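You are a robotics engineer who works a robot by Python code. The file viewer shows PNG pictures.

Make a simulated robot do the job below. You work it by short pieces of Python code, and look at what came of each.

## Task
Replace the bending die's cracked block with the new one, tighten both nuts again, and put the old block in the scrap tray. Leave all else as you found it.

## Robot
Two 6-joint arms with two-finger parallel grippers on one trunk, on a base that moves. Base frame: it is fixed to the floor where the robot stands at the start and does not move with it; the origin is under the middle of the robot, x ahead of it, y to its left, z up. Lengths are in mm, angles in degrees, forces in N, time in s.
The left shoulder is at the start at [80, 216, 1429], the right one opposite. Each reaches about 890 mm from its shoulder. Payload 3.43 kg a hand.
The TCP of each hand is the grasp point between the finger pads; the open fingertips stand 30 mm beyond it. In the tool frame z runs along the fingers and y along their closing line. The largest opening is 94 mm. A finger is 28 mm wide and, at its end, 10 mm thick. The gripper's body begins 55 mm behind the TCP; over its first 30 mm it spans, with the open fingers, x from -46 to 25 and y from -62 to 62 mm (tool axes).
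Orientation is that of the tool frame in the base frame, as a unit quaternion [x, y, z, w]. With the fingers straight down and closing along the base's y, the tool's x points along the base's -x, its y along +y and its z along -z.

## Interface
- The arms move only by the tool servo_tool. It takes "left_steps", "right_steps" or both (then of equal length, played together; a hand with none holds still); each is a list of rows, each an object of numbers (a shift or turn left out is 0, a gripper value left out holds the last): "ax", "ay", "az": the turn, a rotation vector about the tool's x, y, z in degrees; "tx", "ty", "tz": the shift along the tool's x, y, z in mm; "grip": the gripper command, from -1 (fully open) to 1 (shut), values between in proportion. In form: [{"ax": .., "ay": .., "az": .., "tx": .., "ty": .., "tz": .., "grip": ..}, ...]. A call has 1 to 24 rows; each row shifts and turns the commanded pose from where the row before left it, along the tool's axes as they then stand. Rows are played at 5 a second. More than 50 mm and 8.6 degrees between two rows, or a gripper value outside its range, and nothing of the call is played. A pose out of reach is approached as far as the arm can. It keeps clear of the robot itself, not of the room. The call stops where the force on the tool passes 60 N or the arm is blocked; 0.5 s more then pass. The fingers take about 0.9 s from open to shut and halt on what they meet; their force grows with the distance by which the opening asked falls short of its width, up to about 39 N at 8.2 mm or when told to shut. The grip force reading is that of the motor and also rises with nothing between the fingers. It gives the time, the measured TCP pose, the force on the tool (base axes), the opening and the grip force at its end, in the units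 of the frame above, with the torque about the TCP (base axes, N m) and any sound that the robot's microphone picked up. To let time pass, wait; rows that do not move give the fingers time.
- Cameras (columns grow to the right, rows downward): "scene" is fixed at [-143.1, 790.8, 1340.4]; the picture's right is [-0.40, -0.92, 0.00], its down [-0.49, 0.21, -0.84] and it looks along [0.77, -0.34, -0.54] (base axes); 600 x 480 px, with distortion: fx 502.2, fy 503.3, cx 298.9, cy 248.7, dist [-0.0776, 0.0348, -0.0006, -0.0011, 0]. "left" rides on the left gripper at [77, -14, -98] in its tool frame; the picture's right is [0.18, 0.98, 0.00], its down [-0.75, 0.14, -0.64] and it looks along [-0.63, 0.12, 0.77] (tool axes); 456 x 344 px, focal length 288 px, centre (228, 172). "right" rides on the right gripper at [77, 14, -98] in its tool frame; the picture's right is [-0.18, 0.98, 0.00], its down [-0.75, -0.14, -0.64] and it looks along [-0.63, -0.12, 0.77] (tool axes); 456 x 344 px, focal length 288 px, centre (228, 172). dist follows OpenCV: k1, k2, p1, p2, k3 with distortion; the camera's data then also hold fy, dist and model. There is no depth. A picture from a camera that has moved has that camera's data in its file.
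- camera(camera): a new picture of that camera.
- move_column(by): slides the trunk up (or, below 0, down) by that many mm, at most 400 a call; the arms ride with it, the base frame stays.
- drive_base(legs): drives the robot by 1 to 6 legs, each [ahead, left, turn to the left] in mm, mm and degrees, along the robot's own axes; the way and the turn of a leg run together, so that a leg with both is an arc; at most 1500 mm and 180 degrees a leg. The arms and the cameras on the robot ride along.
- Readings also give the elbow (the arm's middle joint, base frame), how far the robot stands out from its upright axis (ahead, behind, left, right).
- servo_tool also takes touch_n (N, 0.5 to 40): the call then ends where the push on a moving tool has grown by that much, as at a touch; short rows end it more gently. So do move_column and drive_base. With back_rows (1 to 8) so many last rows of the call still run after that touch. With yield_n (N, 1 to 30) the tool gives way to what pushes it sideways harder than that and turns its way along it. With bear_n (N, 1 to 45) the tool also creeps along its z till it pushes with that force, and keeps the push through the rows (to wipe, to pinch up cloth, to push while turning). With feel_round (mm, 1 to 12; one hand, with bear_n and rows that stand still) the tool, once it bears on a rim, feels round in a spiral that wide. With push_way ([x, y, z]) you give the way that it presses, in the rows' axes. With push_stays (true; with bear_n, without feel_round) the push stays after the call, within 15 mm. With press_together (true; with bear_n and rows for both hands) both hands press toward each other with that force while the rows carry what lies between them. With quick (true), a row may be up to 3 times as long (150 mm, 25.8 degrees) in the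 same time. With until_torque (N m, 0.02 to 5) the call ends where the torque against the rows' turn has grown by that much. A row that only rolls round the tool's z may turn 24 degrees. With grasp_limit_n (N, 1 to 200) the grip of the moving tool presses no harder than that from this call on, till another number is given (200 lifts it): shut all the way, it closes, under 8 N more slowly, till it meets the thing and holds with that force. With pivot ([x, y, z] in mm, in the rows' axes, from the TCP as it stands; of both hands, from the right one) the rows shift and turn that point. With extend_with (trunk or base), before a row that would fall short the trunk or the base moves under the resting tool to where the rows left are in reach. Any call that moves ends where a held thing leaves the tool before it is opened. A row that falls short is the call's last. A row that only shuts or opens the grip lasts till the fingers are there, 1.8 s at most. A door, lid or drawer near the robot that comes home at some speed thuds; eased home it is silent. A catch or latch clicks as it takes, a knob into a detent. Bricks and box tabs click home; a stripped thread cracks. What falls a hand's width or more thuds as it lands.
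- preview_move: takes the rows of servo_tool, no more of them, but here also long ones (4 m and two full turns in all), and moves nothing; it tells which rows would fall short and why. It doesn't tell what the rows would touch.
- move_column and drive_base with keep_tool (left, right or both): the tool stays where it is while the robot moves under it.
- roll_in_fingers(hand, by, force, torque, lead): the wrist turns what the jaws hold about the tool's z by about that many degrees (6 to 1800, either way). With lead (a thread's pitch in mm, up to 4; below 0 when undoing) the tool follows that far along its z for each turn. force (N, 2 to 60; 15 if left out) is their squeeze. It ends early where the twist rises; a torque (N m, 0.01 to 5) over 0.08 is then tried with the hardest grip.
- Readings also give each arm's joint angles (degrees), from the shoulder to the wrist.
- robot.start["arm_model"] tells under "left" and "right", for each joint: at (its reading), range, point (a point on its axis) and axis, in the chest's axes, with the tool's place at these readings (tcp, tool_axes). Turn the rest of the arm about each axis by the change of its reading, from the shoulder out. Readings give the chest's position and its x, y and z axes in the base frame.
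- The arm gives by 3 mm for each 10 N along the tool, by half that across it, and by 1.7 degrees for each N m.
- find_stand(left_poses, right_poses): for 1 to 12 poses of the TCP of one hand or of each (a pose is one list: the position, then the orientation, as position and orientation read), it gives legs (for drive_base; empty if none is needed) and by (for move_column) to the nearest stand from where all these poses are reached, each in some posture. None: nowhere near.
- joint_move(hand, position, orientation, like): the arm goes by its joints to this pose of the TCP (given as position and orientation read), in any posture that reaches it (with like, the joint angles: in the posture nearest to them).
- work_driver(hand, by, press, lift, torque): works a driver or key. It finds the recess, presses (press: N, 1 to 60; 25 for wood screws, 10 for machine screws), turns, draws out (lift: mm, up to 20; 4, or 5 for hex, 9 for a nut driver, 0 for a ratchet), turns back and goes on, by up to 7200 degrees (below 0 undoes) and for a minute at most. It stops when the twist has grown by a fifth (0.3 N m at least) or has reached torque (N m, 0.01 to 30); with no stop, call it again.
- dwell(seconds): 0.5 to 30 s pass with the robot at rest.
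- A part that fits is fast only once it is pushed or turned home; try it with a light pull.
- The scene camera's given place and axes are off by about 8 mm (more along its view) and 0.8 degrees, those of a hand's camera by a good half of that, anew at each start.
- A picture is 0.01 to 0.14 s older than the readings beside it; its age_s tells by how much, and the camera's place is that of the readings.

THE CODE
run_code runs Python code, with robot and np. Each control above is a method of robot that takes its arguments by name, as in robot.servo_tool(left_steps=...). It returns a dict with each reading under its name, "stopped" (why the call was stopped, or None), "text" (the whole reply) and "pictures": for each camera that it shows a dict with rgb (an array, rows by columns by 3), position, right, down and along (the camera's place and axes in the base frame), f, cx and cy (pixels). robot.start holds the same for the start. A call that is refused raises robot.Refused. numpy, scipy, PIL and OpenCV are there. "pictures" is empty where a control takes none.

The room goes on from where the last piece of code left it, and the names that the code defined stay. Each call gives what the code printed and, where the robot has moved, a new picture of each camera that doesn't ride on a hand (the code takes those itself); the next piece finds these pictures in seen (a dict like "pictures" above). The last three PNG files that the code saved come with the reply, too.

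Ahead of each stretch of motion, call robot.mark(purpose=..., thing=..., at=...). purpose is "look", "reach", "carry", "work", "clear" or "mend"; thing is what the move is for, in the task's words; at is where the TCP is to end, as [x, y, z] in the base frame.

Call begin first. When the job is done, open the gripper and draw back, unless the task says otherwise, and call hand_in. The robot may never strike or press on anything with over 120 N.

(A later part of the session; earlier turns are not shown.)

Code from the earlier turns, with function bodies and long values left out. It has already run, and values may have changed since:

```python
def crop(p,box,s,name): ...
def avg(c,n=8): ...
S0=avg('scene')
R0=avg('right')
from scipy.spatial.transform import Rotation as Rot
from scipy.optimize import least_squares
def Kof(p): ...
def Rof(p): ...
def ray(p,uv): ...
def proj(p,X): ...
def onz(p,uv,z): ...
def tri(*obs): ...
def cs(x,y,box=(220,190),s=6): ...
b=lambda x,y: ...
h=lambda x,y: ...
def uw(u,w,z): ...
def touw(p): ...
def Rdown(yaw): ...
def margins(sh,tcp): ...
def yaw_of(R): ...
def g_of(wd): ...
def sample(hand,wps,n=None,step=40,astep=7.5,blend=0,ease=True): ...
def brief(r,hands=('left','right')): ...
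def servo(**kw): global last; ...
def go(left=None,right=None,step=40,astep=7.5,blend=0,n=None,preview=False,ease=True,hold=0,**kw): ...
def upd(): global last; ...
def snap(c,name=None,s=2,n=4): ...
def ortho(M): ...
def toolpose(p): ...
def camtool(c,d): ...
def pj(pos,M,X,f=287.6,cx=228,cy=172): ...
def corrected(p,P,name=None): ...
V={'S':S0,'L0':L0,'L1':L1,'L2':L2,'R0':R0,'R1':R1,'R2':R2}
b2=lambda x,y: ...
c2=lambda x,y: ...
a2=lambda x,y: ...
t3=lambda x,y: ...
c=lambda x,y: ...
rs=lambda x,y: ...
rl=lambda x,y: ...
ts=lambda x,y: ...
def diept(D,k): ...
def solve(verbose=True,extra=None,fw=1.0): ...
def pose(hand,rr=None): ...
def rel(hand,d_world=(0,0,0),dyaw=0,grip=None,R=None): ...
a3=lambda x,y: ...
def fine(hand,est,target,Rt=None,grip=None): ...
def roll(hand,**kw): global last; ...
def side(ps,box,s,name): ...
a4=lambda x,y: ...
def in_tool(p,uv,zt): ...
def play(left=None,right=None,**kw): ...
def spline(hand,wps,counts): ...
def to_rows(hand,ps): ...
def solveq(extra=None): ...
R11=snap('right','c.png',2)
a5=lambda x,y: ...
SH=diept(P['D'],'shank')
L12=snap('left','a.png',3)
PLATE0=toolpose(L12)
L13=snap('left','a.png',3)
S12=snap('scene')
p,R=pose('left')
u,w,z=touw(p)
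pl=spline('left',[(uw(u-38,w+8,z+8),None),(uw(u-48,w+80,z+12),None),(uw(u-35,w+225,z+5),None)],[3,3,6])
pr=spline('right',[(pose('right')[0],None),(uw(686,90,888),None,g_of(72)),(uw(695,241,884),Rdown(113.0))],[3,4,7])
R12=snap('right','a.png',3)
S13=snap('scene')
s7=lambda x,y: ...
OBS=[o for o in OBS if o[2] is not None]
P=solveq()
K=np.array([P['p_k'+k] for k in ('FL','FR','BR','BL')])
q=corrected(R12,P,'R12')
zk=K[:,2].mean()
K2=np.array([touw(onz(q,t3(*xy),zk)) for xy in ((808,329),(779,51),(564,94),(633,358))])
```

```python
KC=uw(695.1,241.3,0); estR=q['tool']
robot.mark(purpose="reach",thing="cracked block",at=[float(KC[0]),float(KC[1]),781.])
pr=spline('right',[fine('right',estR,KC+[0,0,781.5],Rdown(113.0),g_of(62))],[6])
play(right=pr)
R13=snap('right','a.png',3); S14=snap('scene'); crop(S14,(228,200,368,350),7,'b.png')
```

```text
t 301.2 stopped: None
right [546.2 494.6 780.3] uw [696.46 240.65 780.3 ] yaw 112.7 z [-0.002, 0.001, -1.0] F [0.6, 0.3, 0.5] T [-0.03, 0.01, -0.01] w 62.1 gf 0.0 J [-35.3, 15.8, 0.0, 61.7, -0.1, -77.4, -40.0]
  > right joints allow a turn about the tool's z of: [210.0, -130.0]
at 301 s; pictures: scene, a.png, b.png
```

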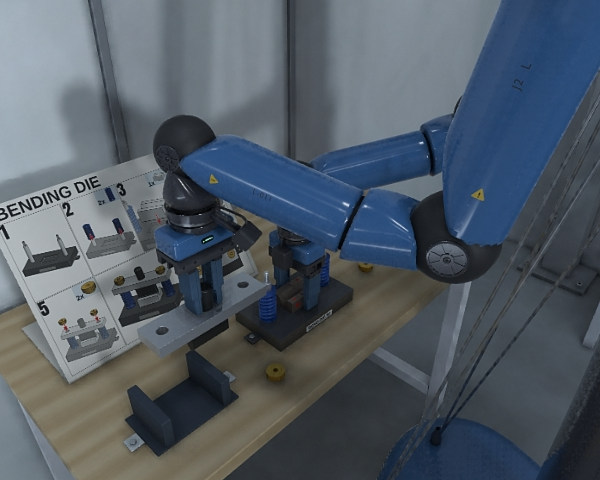

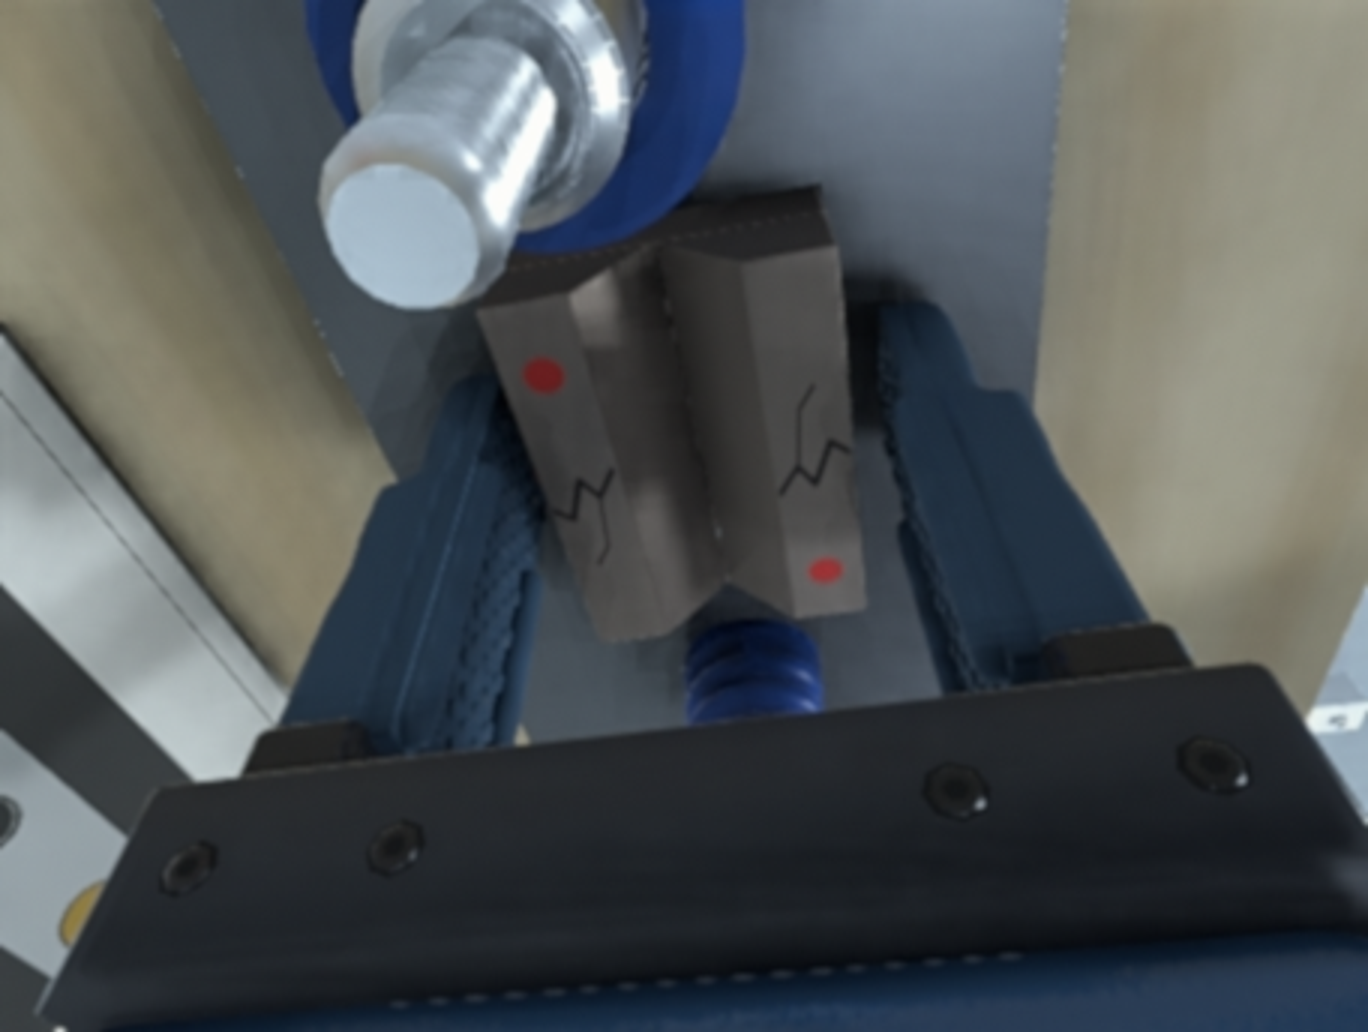

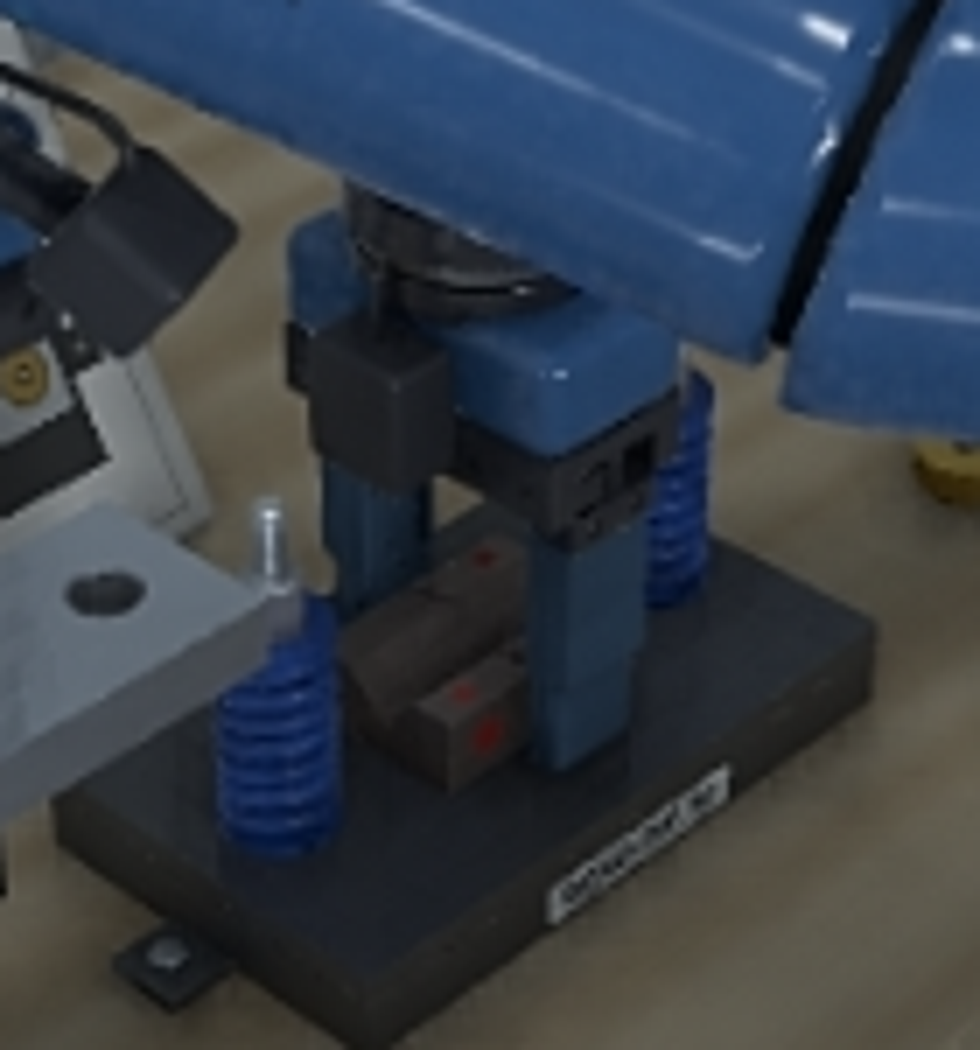

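```python
K_in=np.array([in_tool(R13,t3(*xy),11.5) for xy in ((866,607),(836,246),(476,312),(603,643))]); print(K_in,K_in.mean(0))
servo(right_steps=[{'grip':1.0},{},{}])
R14=snap('right','a.png',3,n=8); BLK0=toolpose(R14); print(touw(BLK0[0]),yaw_of(BLK0[1]))
```

```text
[[-36.05  24.12  11.5 ]
 [ 33.41  23.56  11.5 ]
 [ 33.04 -26.38  11.5 ]
 [-36.69 -25.52  11.5 ]] [-1.57 -1.06 11.5 ]
t 302.3 stopped: None
right [546.6 494.6 780.2] uw [696.82 240.49 780.2 ] yaw 112.8 z [-0.003, -0.001, -1.0] F [0.9, -0.4, 1.6] T [0.04, 0.02, 0.02] w 49.9 gf 38.8 J [-35.2, 15.9, 0.0, 61.6, -0.1, -77.4, -40.2]
  > right joints allow a turn about the tool's z of: [210.0, -130.0]
[695.94 240.88 779.92] 112.80982226371789
at 302 s; pictures: scene, a.png
```

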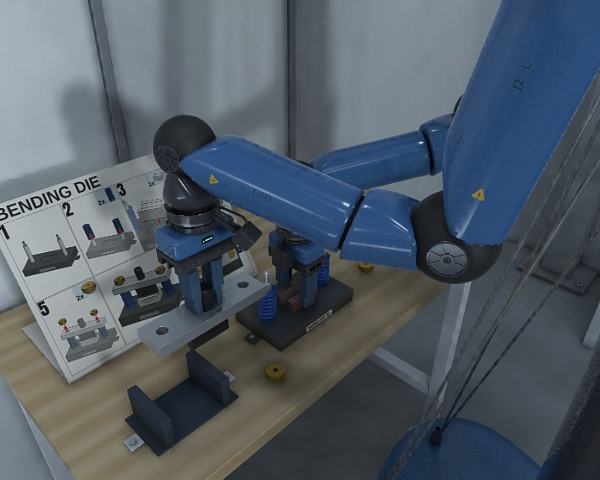

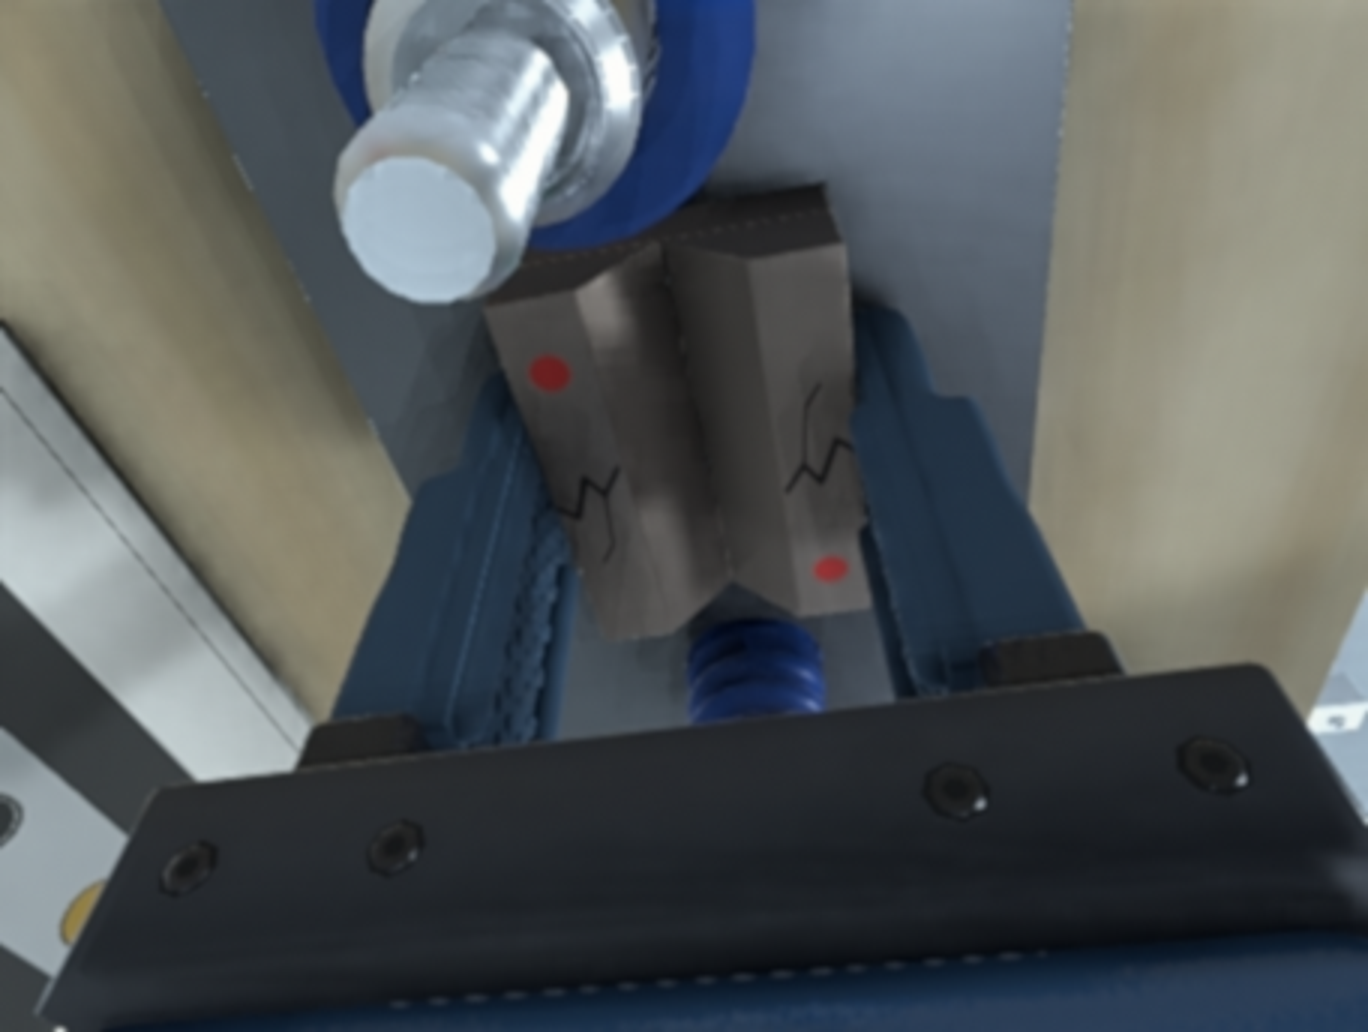

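```python
Sc=corrected(S0,P)
print(touw(P['p_trayFR']),touw(P['p_trayBR']))
zt=(P['p_trayFR'][2]+P['p_trayBR'][2])/2
T4=np.array([touw(onz(Sc,ts(*xy),zt)) for xy in ((700,217),(370,135),(106,325),(470,432))]); print(T4,T4.mean(0))
print('bottom',[touw(onz(Sc,ts(*xy),721)) for xy in ((108,432),(445,542),(696,325))])
q0=corrected(R0,P,'R0')
for zz in (748,752):
    print('new blk',[touw(onz(q0,cs(*xy,(280,120),7),zz)) for xy in ((148,372),(262,495),(350,255))],[touw(onz(Sc,ts(*xy),zz)) for xy in ((860,405),(965,320),(1100,362),(1005,447))])
robot.mark(purpose="carry",thing="cracked block",at=[float(x) for x in uw(*T4.mean(0))])
servo(right_steps=[{'tz':-3.0}]+[{'tz':-5.0}]*4,touch_n=25)
R15=snap('right','a.png',3); S15=snap('scene'); crop(S15,(228,200,368,350),7,'b.png')
```

```text
[ 854.49 -170.02  768.47] [ 986.85 -163.04  755.3 ]
[[ 861.99 -181.27  761.89]
 [ 978.56 -152.96  761.89]
 [ 947.23    4.62  761.89]
 [ 824.55  -21.99  761.89]] [903.08 -87.9  761.89]
bottom [array([951.35,  -0.11, 721.  ]), array([832.5 , -22.54, 721.  ]), array([ 862.81, -185.05,  721.  ])]
new blk [array([ 727.1 , -210.37,  748.  ]), array([ 776.56, -203.9 ,  748.  ]), array([ 721.  , -161.36,  748.  ])] [array([ 765.71, -136.6 ,  748.  ]), array([ 774.08, -205.18,  748.  ]), array([ 728.06, -211.47,  748.  ]), array([ 719.4 , -145.84,  748.  ])]
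new blk [array([ 723.55, -209.62,  752.  ]), array([ 772.43, -203.23,  752.  ]), array([ 717.52, -161.19,  752.  ])] [array([ 761.76, -130.4 ,  752.  ]), array([ 770.07, -198.52,  752.  ]), array([ 724.36, -204.76,  752.  ]), array([ 715.76, -139.58,  752.  ])]
t 303.7 stopped: None
right [546.  493.7 805.3] uw [695.92 239.9  805.3 ] yaw 112.8 z [-0.001, -0.002, -1.0] F [0.4, -0.1, -7.9] T [0.0, 0.02, -0.03] w 49.9 gf 38.9 J [-35.3, 14.4, 0.0, 68.3, -0.1, -82.8, -40.1]
  > right joints allow a turn about the tool's z of: [210.0, -130.0]
at 304 s; pictures: scene, a.png, b.png
```

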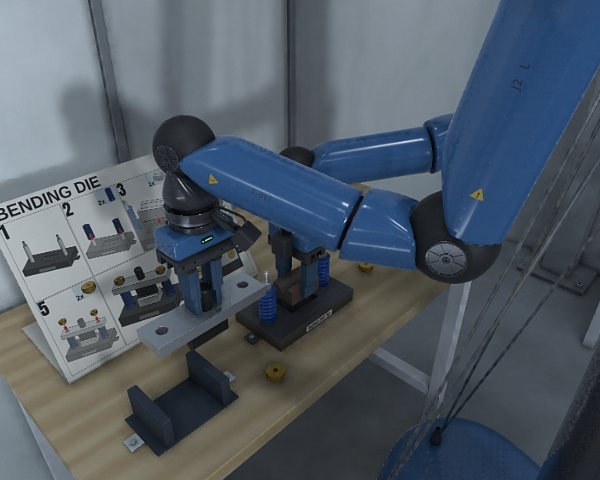

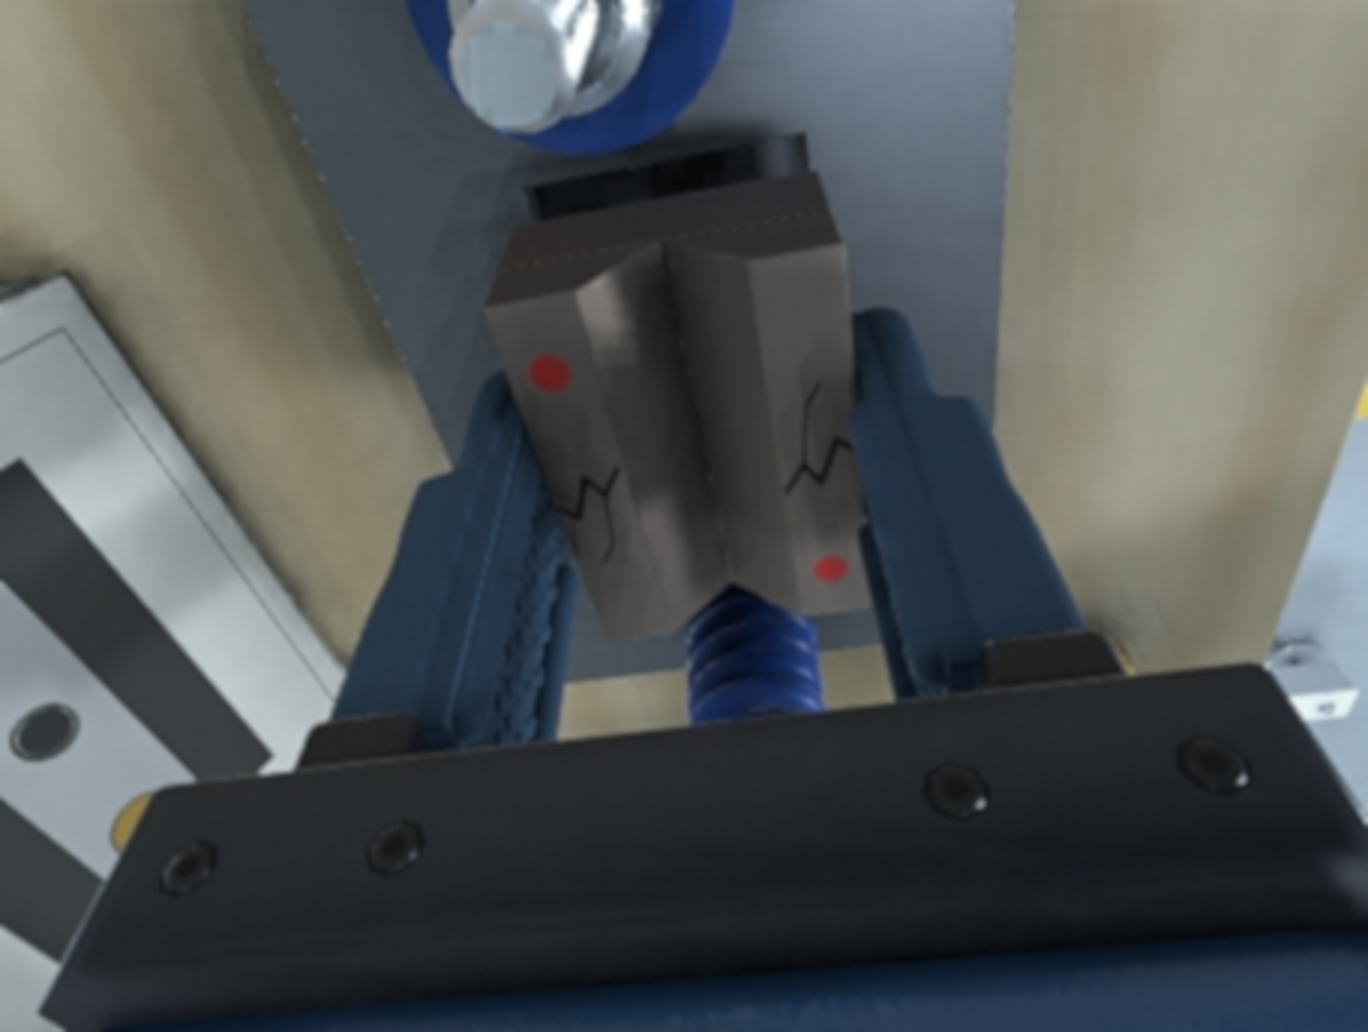

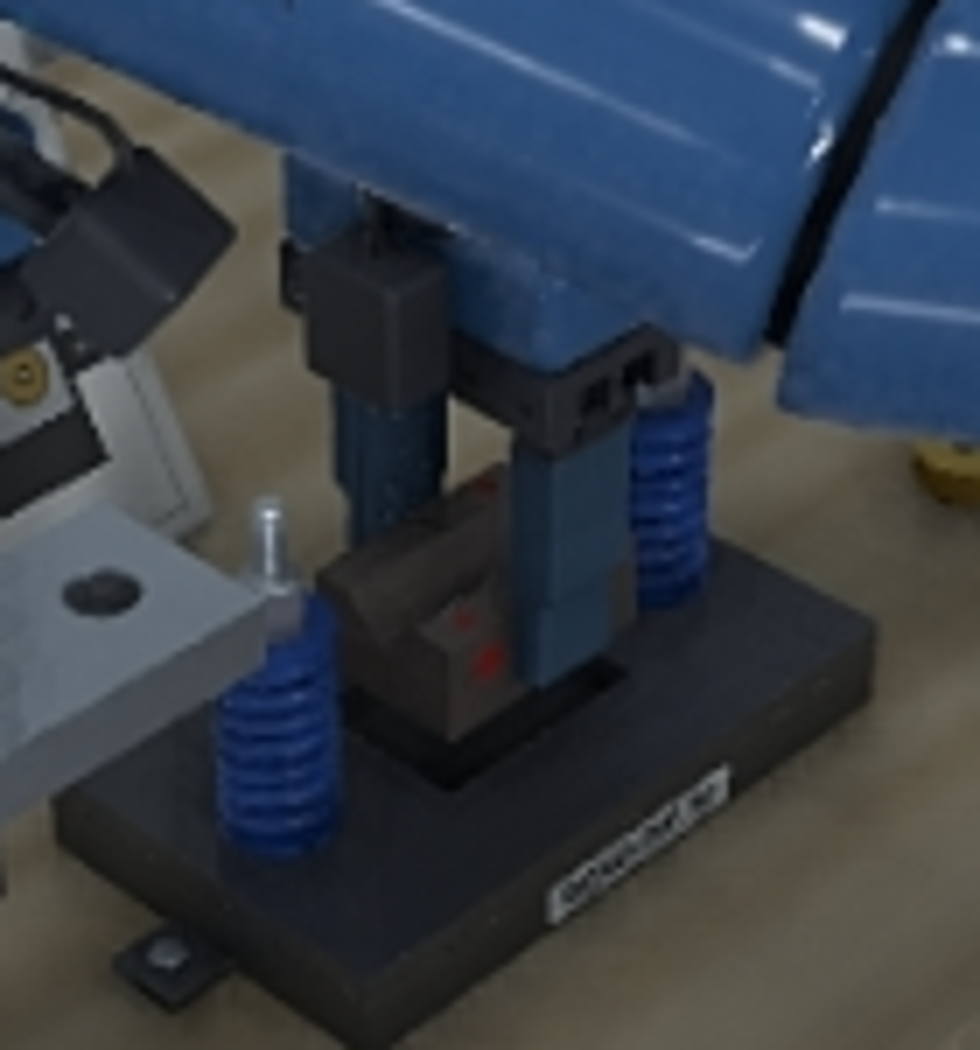

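```python
p,R=pose('right'); u,w,z=touw(p)
pr=spline('right',[(uw(u+6,w-6,885),None),(uw(735,175,902),Rdown(115)),(uw(865,-30,868),Rdown(124)),(uw(901,-88,818),Rdown(126))],[4,3,7,4])
for a in pr: print(touw(a[0]).round(0))
play(right=pr,preview=True)
play(right=pr+[(uw(901,-88,790),Rdown(126),1.0),(uw(901,-88,762),Rdown(126),1.0)],preview=True)
```

```text
[697. 239. 822.]
[698. 238. 846.]
[700. 236. 870.]
[702. 234. 885.]
[709. 222. 893.]
[721. 200. 900.]
[735. 175. 902.]
[751. 149. 901.]
[770. 119. 898.]
[791.  86. 894.]
[812.  52. 889.]
[833.  20. 882.]
[851.  -8. 875.]
[865. -30. 868.]
[877. -49. 857.]
[887. -66. 842.]
[896. -79. 827.]
[901. -88. 818.]
18 every row is in reach
20 every row is in reach
at 304 s; pictures: scene
```

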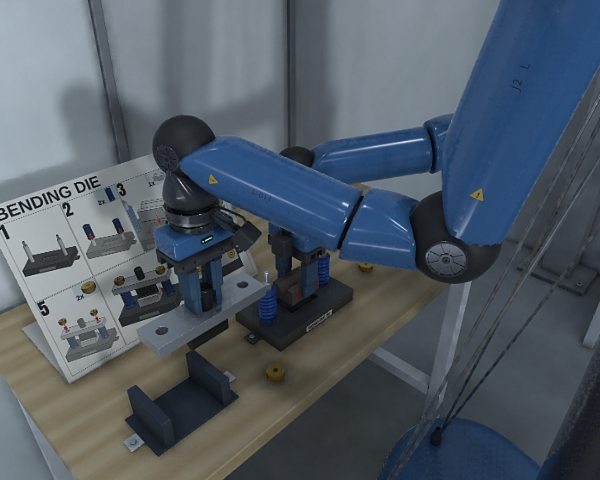

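```python
play(right=pr)
R16=snap('right','a.png',3); S16=snap('scene'); crop(S16,(228,200,368,350),7,'b.png')
```

```text
t 308.3 stopped: None
right [861.6 271.7 816.5] uw [899.12 -88.12 816.5 ] yaw 126.0 z [-0.003, 0.004, -1.0] F [0.4, 0.8, -6.5] T [-0.04, -0.01, 0.02] w 49.9 gf 39.0 J [13.9, 23.7, 0.0, 56.7, 0.3, -80.4, -102.5]
  > right joints allow a turn about the tool's z of: [270.0, -70.0]
at 308 s; pictures: scene, a.png, b.png
```

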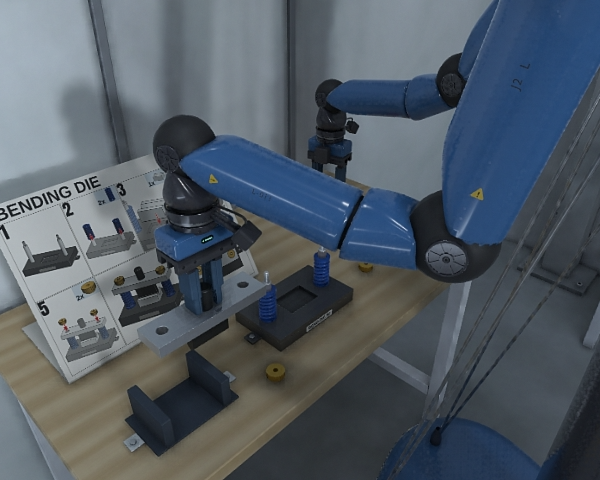

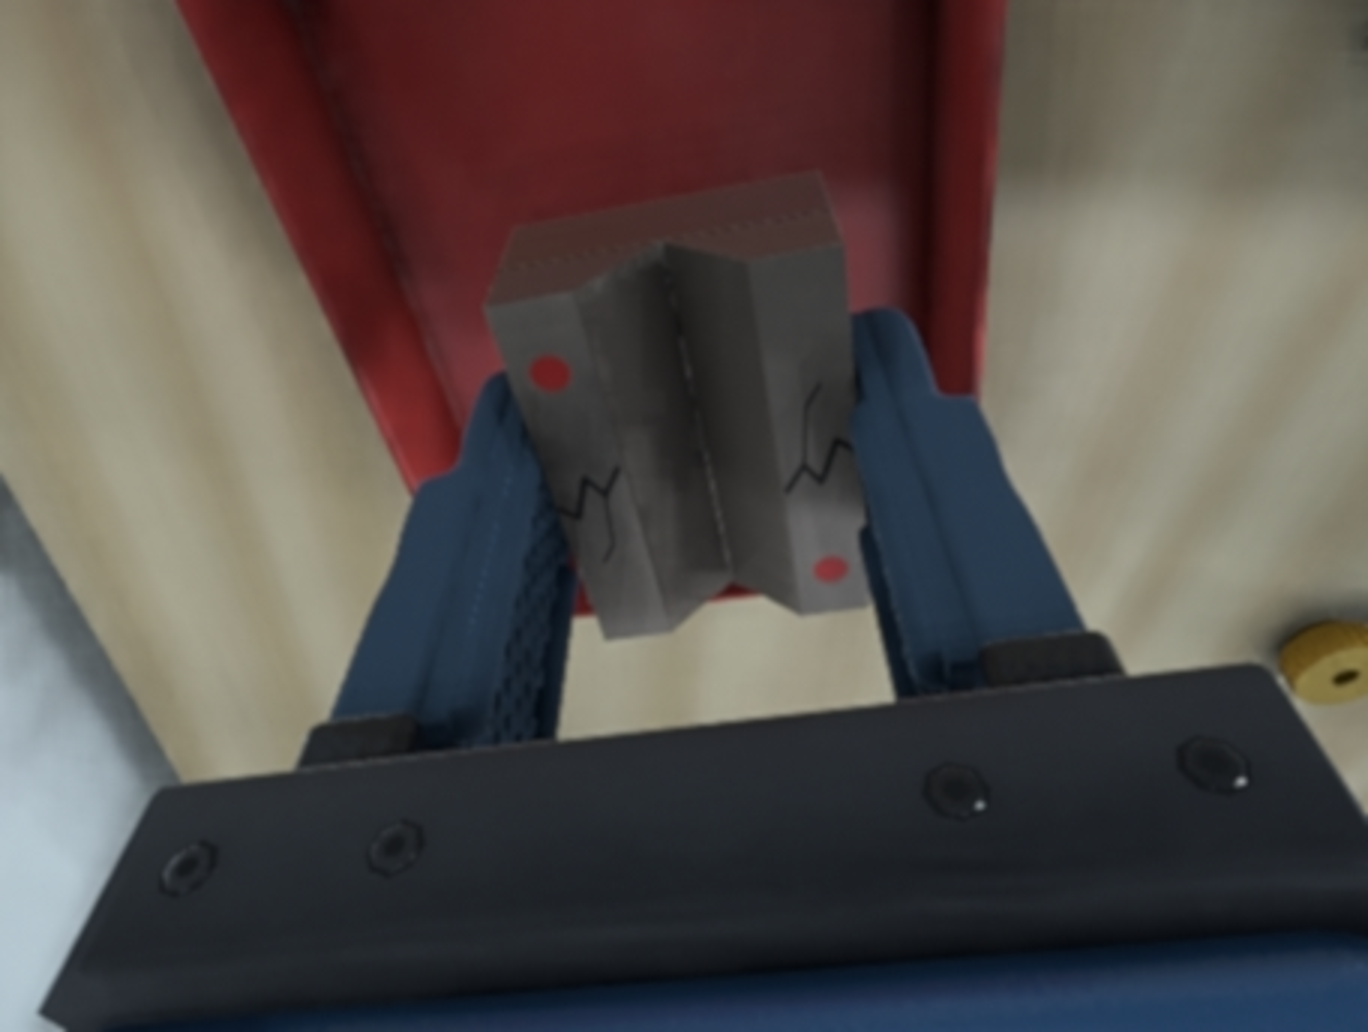

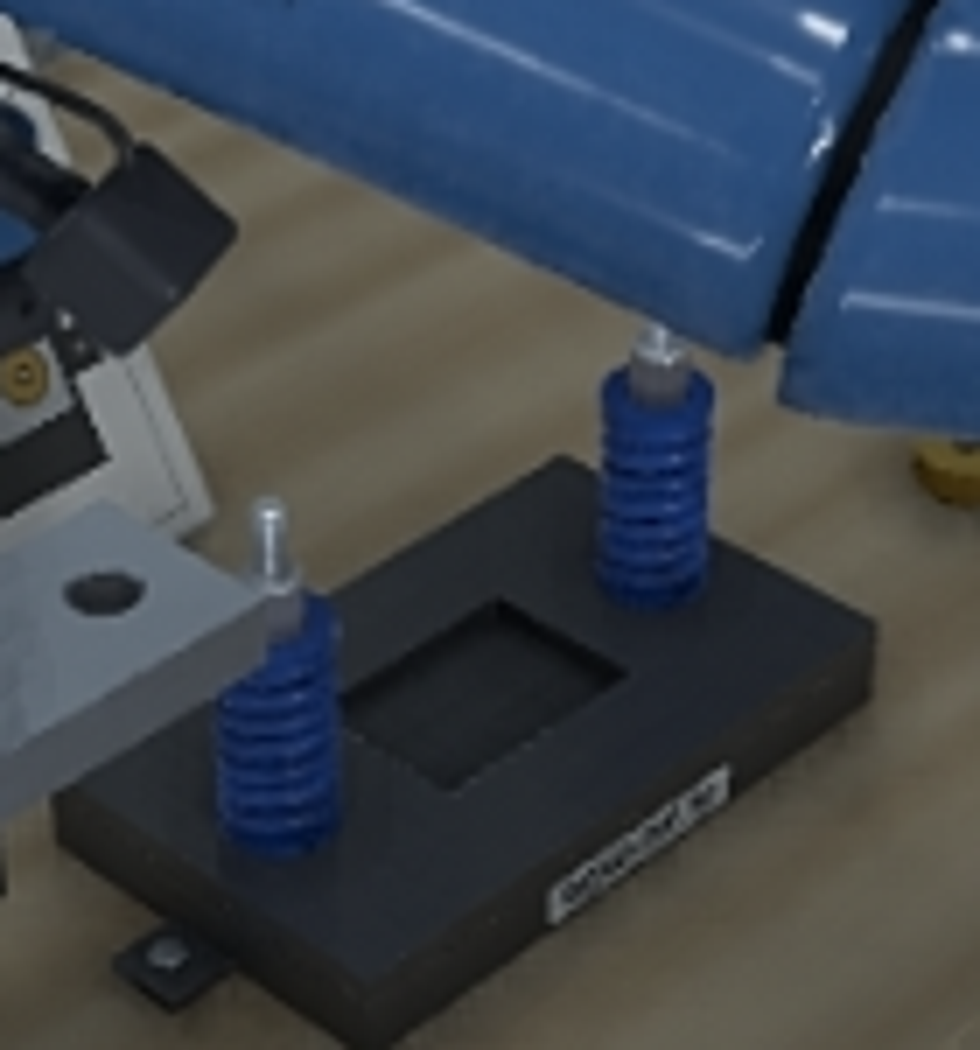

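```python
E=[in_tool(R16,t3(*xy),55) for xy in ((175,0),(410,490),(1004,0),(980,390),(590,617),(740,598))]; print(np.array(E))
yc=np.mean([e[1] for e in E[:4]]); print(yc)
assert abs(yc)<8
p,R=pose('right')
pr=spline('right',[(p+R.apply([0,yc,0])+[0,0,772-p[2]],Rdown(126))],[4])
play(right=pr)
servo(right_steps=[{'tz':2.0}]*8,touch_n=7)
R17=snap('right','a.png',2)
```

```text
[[ 72.4  -69.69  55.  ]
 [-25.38 -70.79  55.  ]
 [ 49.05  56.57  55.  ]
 [-22.13  55.32  55.  ]
 [-73.16 -41.16  55.  ]
 [-73.41  -2.21  55.  ]]
-7.146346962107277
t 309.6 stopped: None
right [866.  276.1 771.9] uw [904.89 -85.8  771.9 ] yaw 126.0 z [0.002, -0.001, -1.0] F [-0.1, 0.3, -6.6] T [0.0, -0.02, -0.01] w 49.9 gf 38.6 J [13.6, 29.7, 0.0, 38.1, -0.1, -67.6, -102.2]
  > right joints allow a turn about the tool's z of: [270.0, -70.0]
t 311.5 stopped: stopped in row 7 (right hand): the force on the tool changed by as much as was asked; the commanded pose now lies on the row's line, as far along as the tool got
right [865.3 276.4 764.2] uw [904.36 -85.25 764.2 ] yaw 126.0 z [0.002, -0.001, -1.0] F [0.3, -0.3, -8.3] T [-0.01, 0.02, 0.02] w 49.9 gf 38.4 J [13.6, 31.7, 0.0, 32.9, 0.0, -64.4, -102.1]
  > right joints allow a turn about the tool's z of: [270.0, -70.0]
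  > stopped in row 7 (right hand): the force on the tool changed by as much as was asked; the commanded pose now lies on the row's line, as far along as the tool got
at 312 s; pictures: scene, a.png
```

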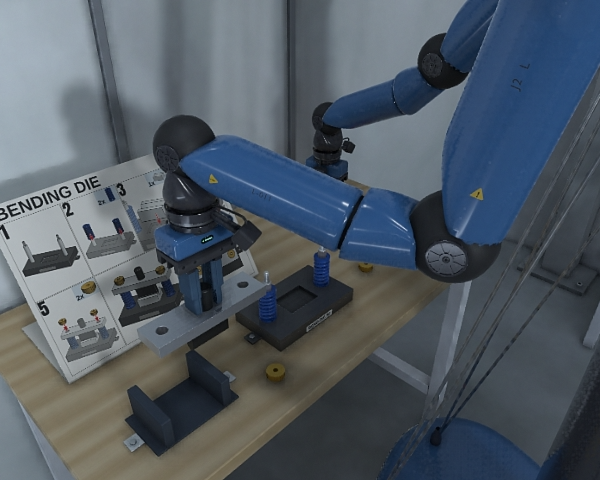

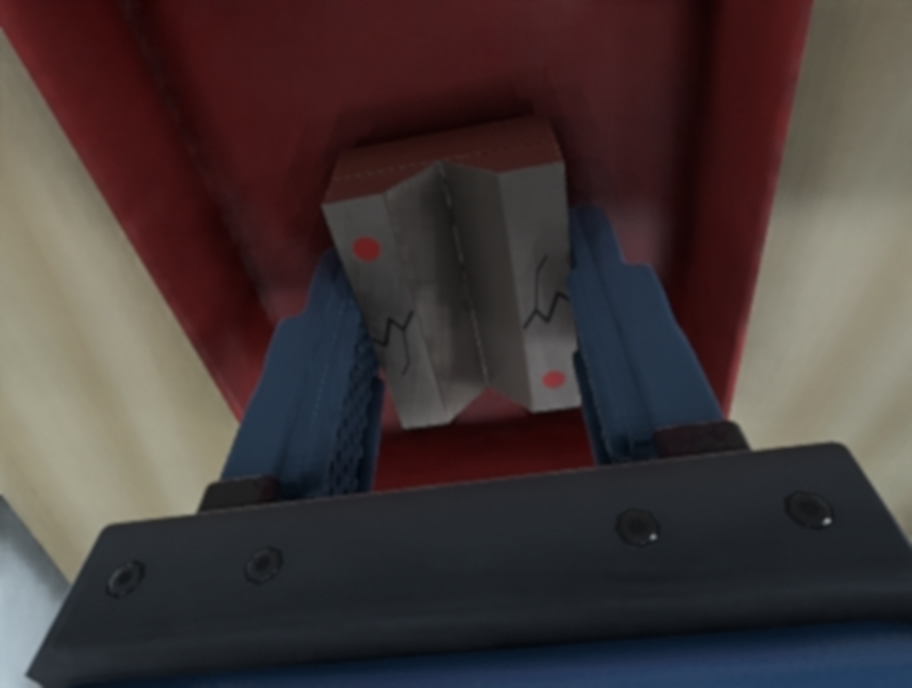

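```python
robot.mark(purpose="clear",thing="cracked block",at=[float(x) for x in uw(900,-88,820)])
servo(right_steps=[{'tz':1.5},{'grip':g_of(68)}])
R18=snap('right','b.png',2)
p,R=pose('right'); u,w,z=touw(p)
NB=uw(746,-172.5,0)
robot.mark(purpose="reach",thing="new block",at=[float(x) for x in NB+[0,0,761]])
pr=spline('right',[(uw(u,w,808),None),(uw(850,-115,835),Rdown(124)),(NB+[0,0,822],Rdown(120.3))],[3,3,5])
for a in pr: print(touw(a[0]).round(0))
play(right=pr)
R19=snap('right','a.png',3,n=8); S17=snap('scene')
```

```text
t 312.4 stopped: None
right [867.8 276.5 762.6] uw [906.7  -86.14 762.6 ] yaw 126.0 z [0.001, -0.003, -1.0] F [0.5, 0.6, -0.7] T [-0.05, 0.01, 0.02] w 68.0 gf 0.0 J [13.6, 32.6, 0.0, 30.7, -0.1, -63.3, -102.1]
  > right joints allow a turn about the tool's z of: [270.0, -70.0]
[907. -86. 775.]
[907. -86. 793.]
[907. -86. 808.]
[896. -91. 820.]
[ 873. -103.  831.]
[ 850. -115.  835.]
[ 828. -127.  834.]
[ 803. -141.  831.]
[ 779. -154.  827.]
[ 759. -165.  824.]
[ 746. -172.  822.]
t 315.8 stopped: None
right [751.4 132.4 819.8] uw [ 743.1  -173.02  819.8 ] yaw 120.4 z [0.002, 0.003, -1.0] F [-0.2, -1.0, 0.4] T [-0.03, 0.0, 0.01] w 68.0 gf 0.1 J [28.2, -1.8, 0.0, 91.2, 0.2, -89.1, -111.2]
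  > right joints allow a turn about the tool's z of: [280.0, -60.0]
at 316 s; pictures: scene, b.png, a.png
```

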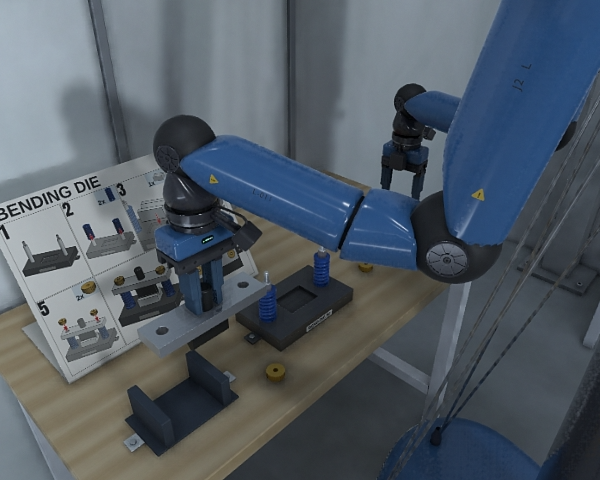

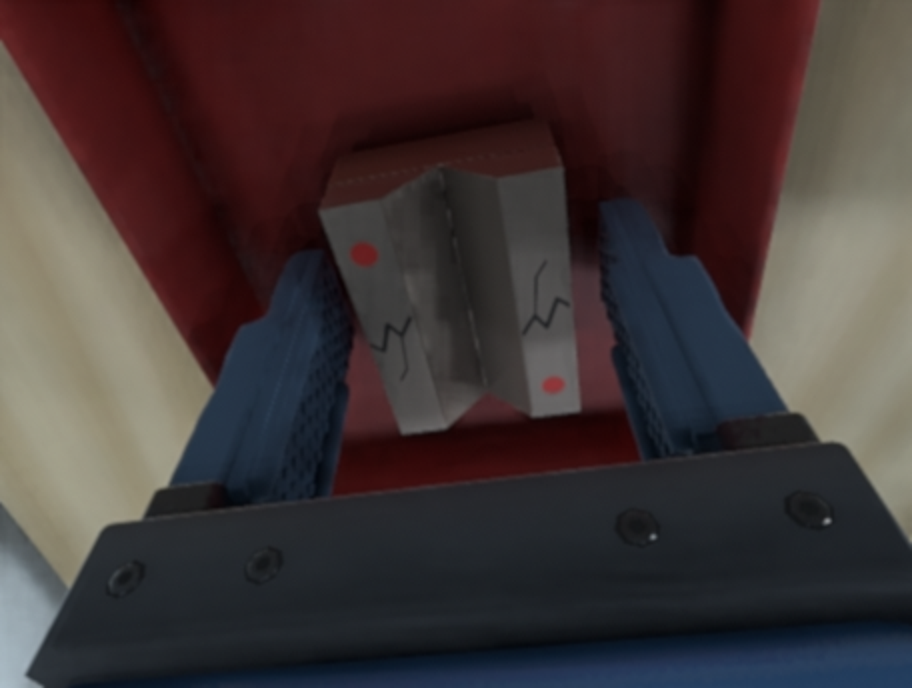

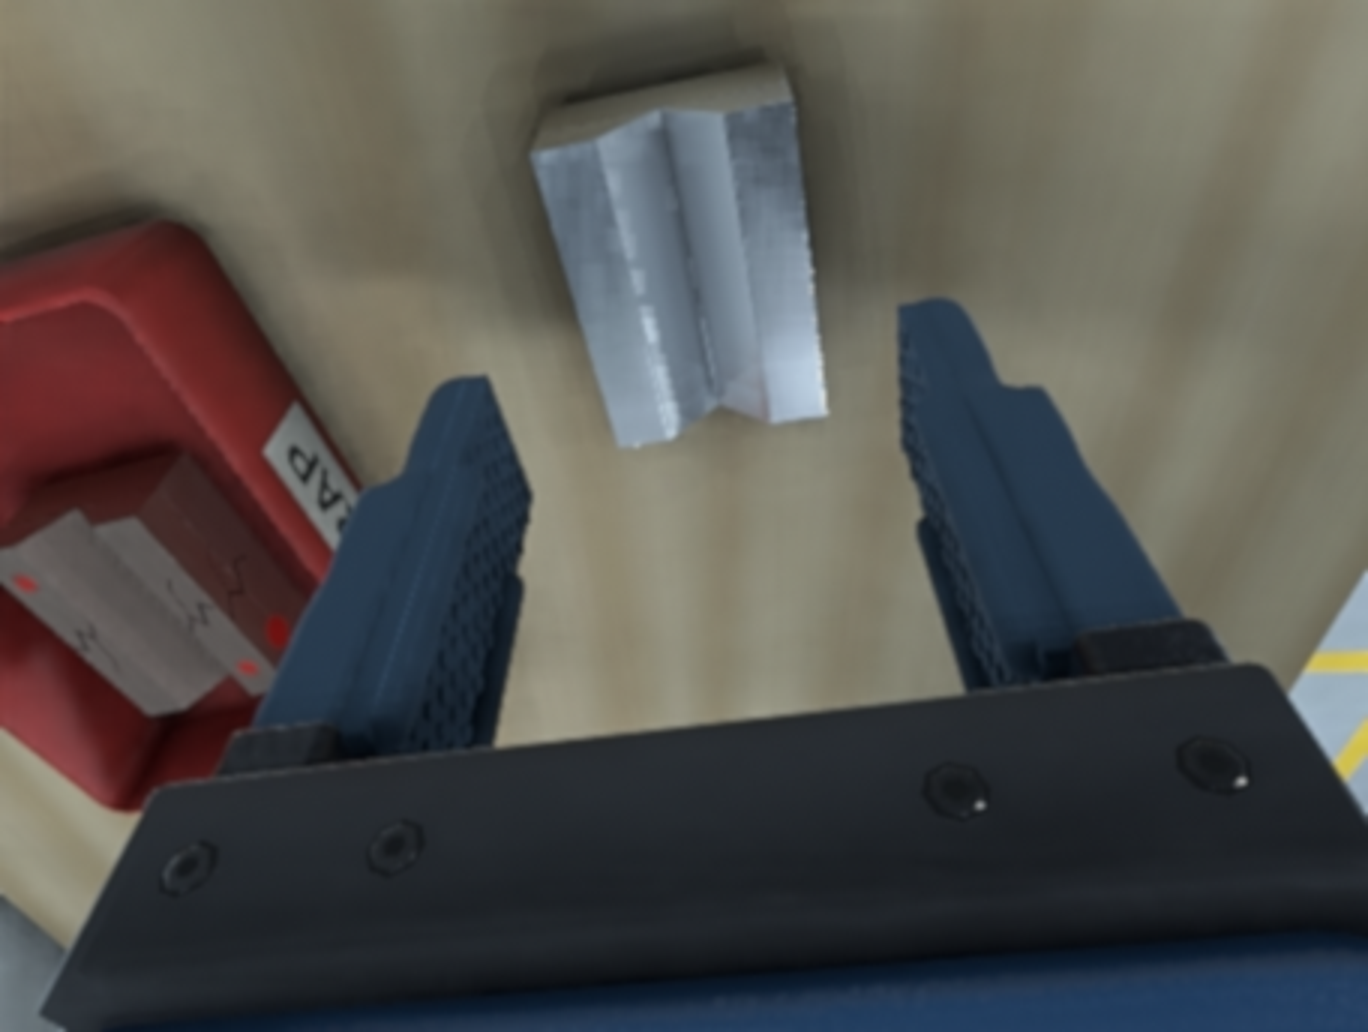

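```python
def fitrect(cam,uvs,a=69.7,bb=49.5,z0=20):
    ct=camtool(cam,P[cam]); sg=np.array([(-1,1),(1,1),(1,-1),(-1,-1)])*[a/2,bb/2]
    def f(x):
        X=Rot.from_euler('z',x[3],degrees=True).apply(np.c_[sg,np.zeros(4)])+x[:3]
        return (pj(ct['position'],ct['M'],X)-np.array(uvs)).ravel()
    s=least_squares(f,[0,0,z0,0]); return s.x,s.fun
old,e=fitrect('right',[t3(*xy) for xy in ((870,606),(844,244),(484,307),(607,640))]); print('old',old,e)
new,e=fitrect('right',[t3(*xy) for xy in ((828,415),(794,101),(531,154),(620,448))],z0=70); print('new',new,e)
est=corrected(R19,P)['tool']; print(est[0],est[0]+est[1].apply(new[:3]),est[1].as_matrix()[:,2].round(4).tolist())
crop(R19,(165,10,290,160),7,'a.png'); crop(R16,(150,50,300,220),7,'b.png')
```

```text
old [-1.32 -0.07 11.57 -0.18] [-0.11  0.14 -0.17 -0.35  0.35  0.1  -0.12  0.22]
new [ 1.41 -0.35 70.52 -0.6 ] [-0.4   0.21 -0.29 -0.44  0.51 -0.04  0.15  0.41]
[752.04 133.3  819.84] [753.17 132.46 749.32] [0.0016, 0.0029, -1.0]
at 316 s; pictures: a.png, b.png
```

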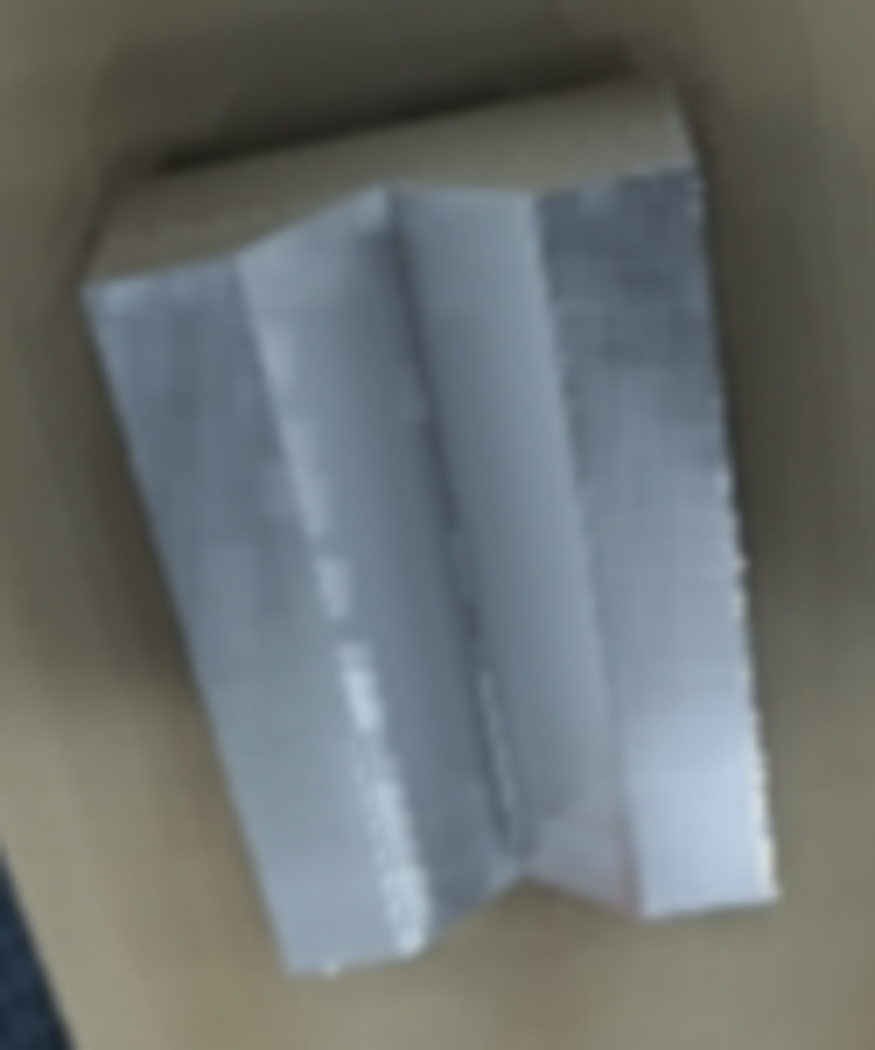

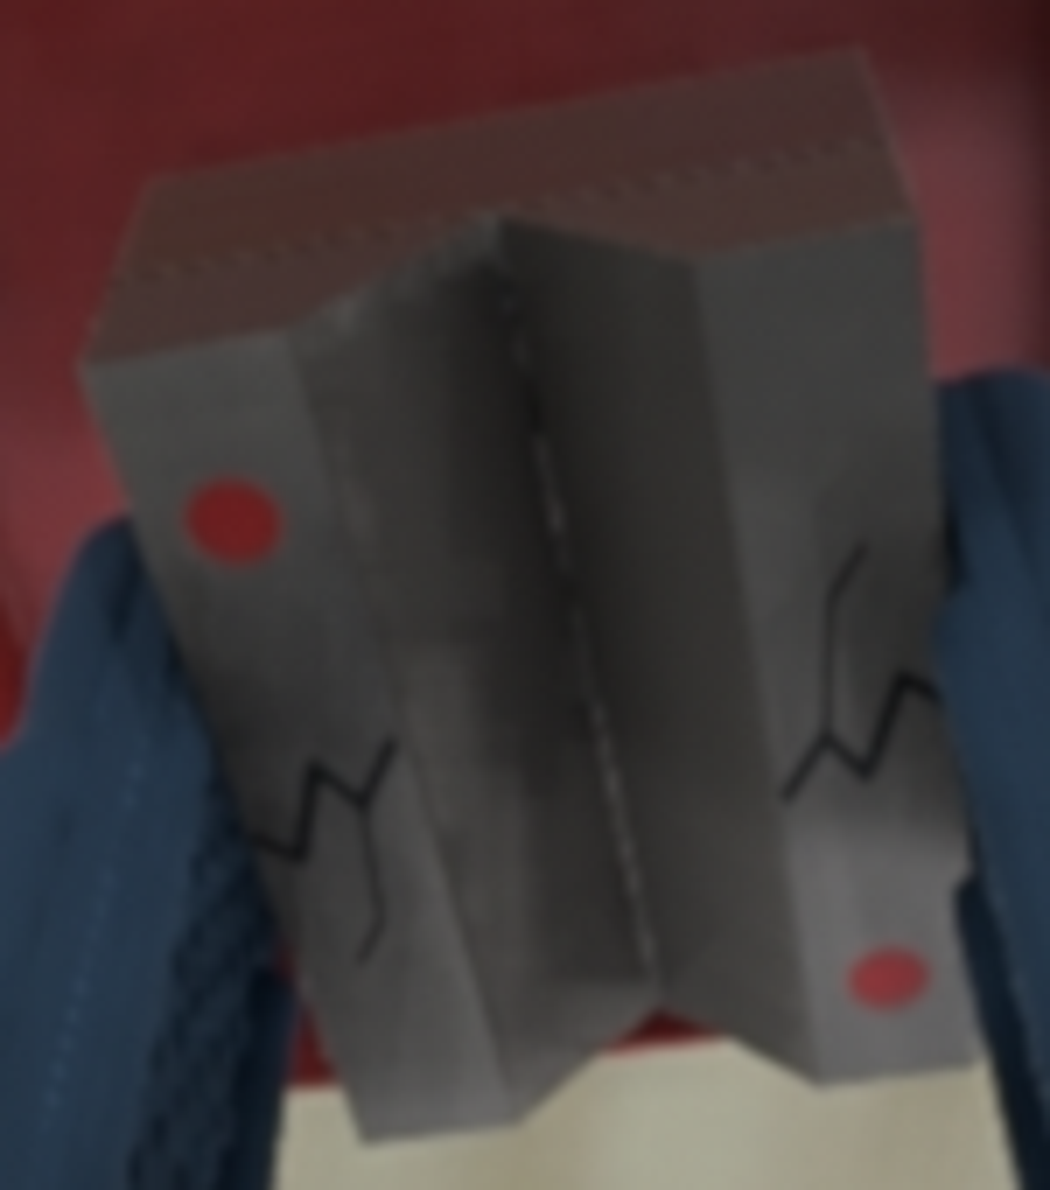

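```python
p,R=pose('right')
pr=spline('right',[(p+R.apply([2.4,-0.3,59.0]),R*Rot.from_euler('z',-0.45,degrees=True),g_of(60))],[4])
play(right=pr)
servo(right_steps=[{'grip':1.0},{},{}])
R20=snap('right','a.png',3,n=8); crop(R20,(150,50,300,220),7,'b.png')
```

```text
t 317.1 stopped: None
right [754.3 132.7 759.8] uw [ 745.88 -173.88  759.8 ] yaw 120.4 z [-0.001, 0.003, -1.0] F [0.0, 0.8, 0.7] T [-0.02, 0.02, -0.01] w 59.9 gf 0.2 J [28.3, 0.5, 0.0, 77.6, 0.2, -78.0, -111.4]
  > right joints allow a turn about the tool's z of: [280.0, -60.0]
t 318.2 stopped: None
right [754.1 132.3 760. ] uw [ 745.54 -174.17  760.  ] yaw 120.4 z [-0.002, 0.001, -1.0] F [0.1, 1.9, 0.9] T [0.15, 0.01, 0.03] w 50.0 gf 38.9 J [28.2, 0.6, 0.0, 77.5, 0.1, -78.0, -111.3]
  > right joints allow a turn about the tool's z of: [280.0, -60.0]
at 318 s; pictures: scene, a.png, b.png
```

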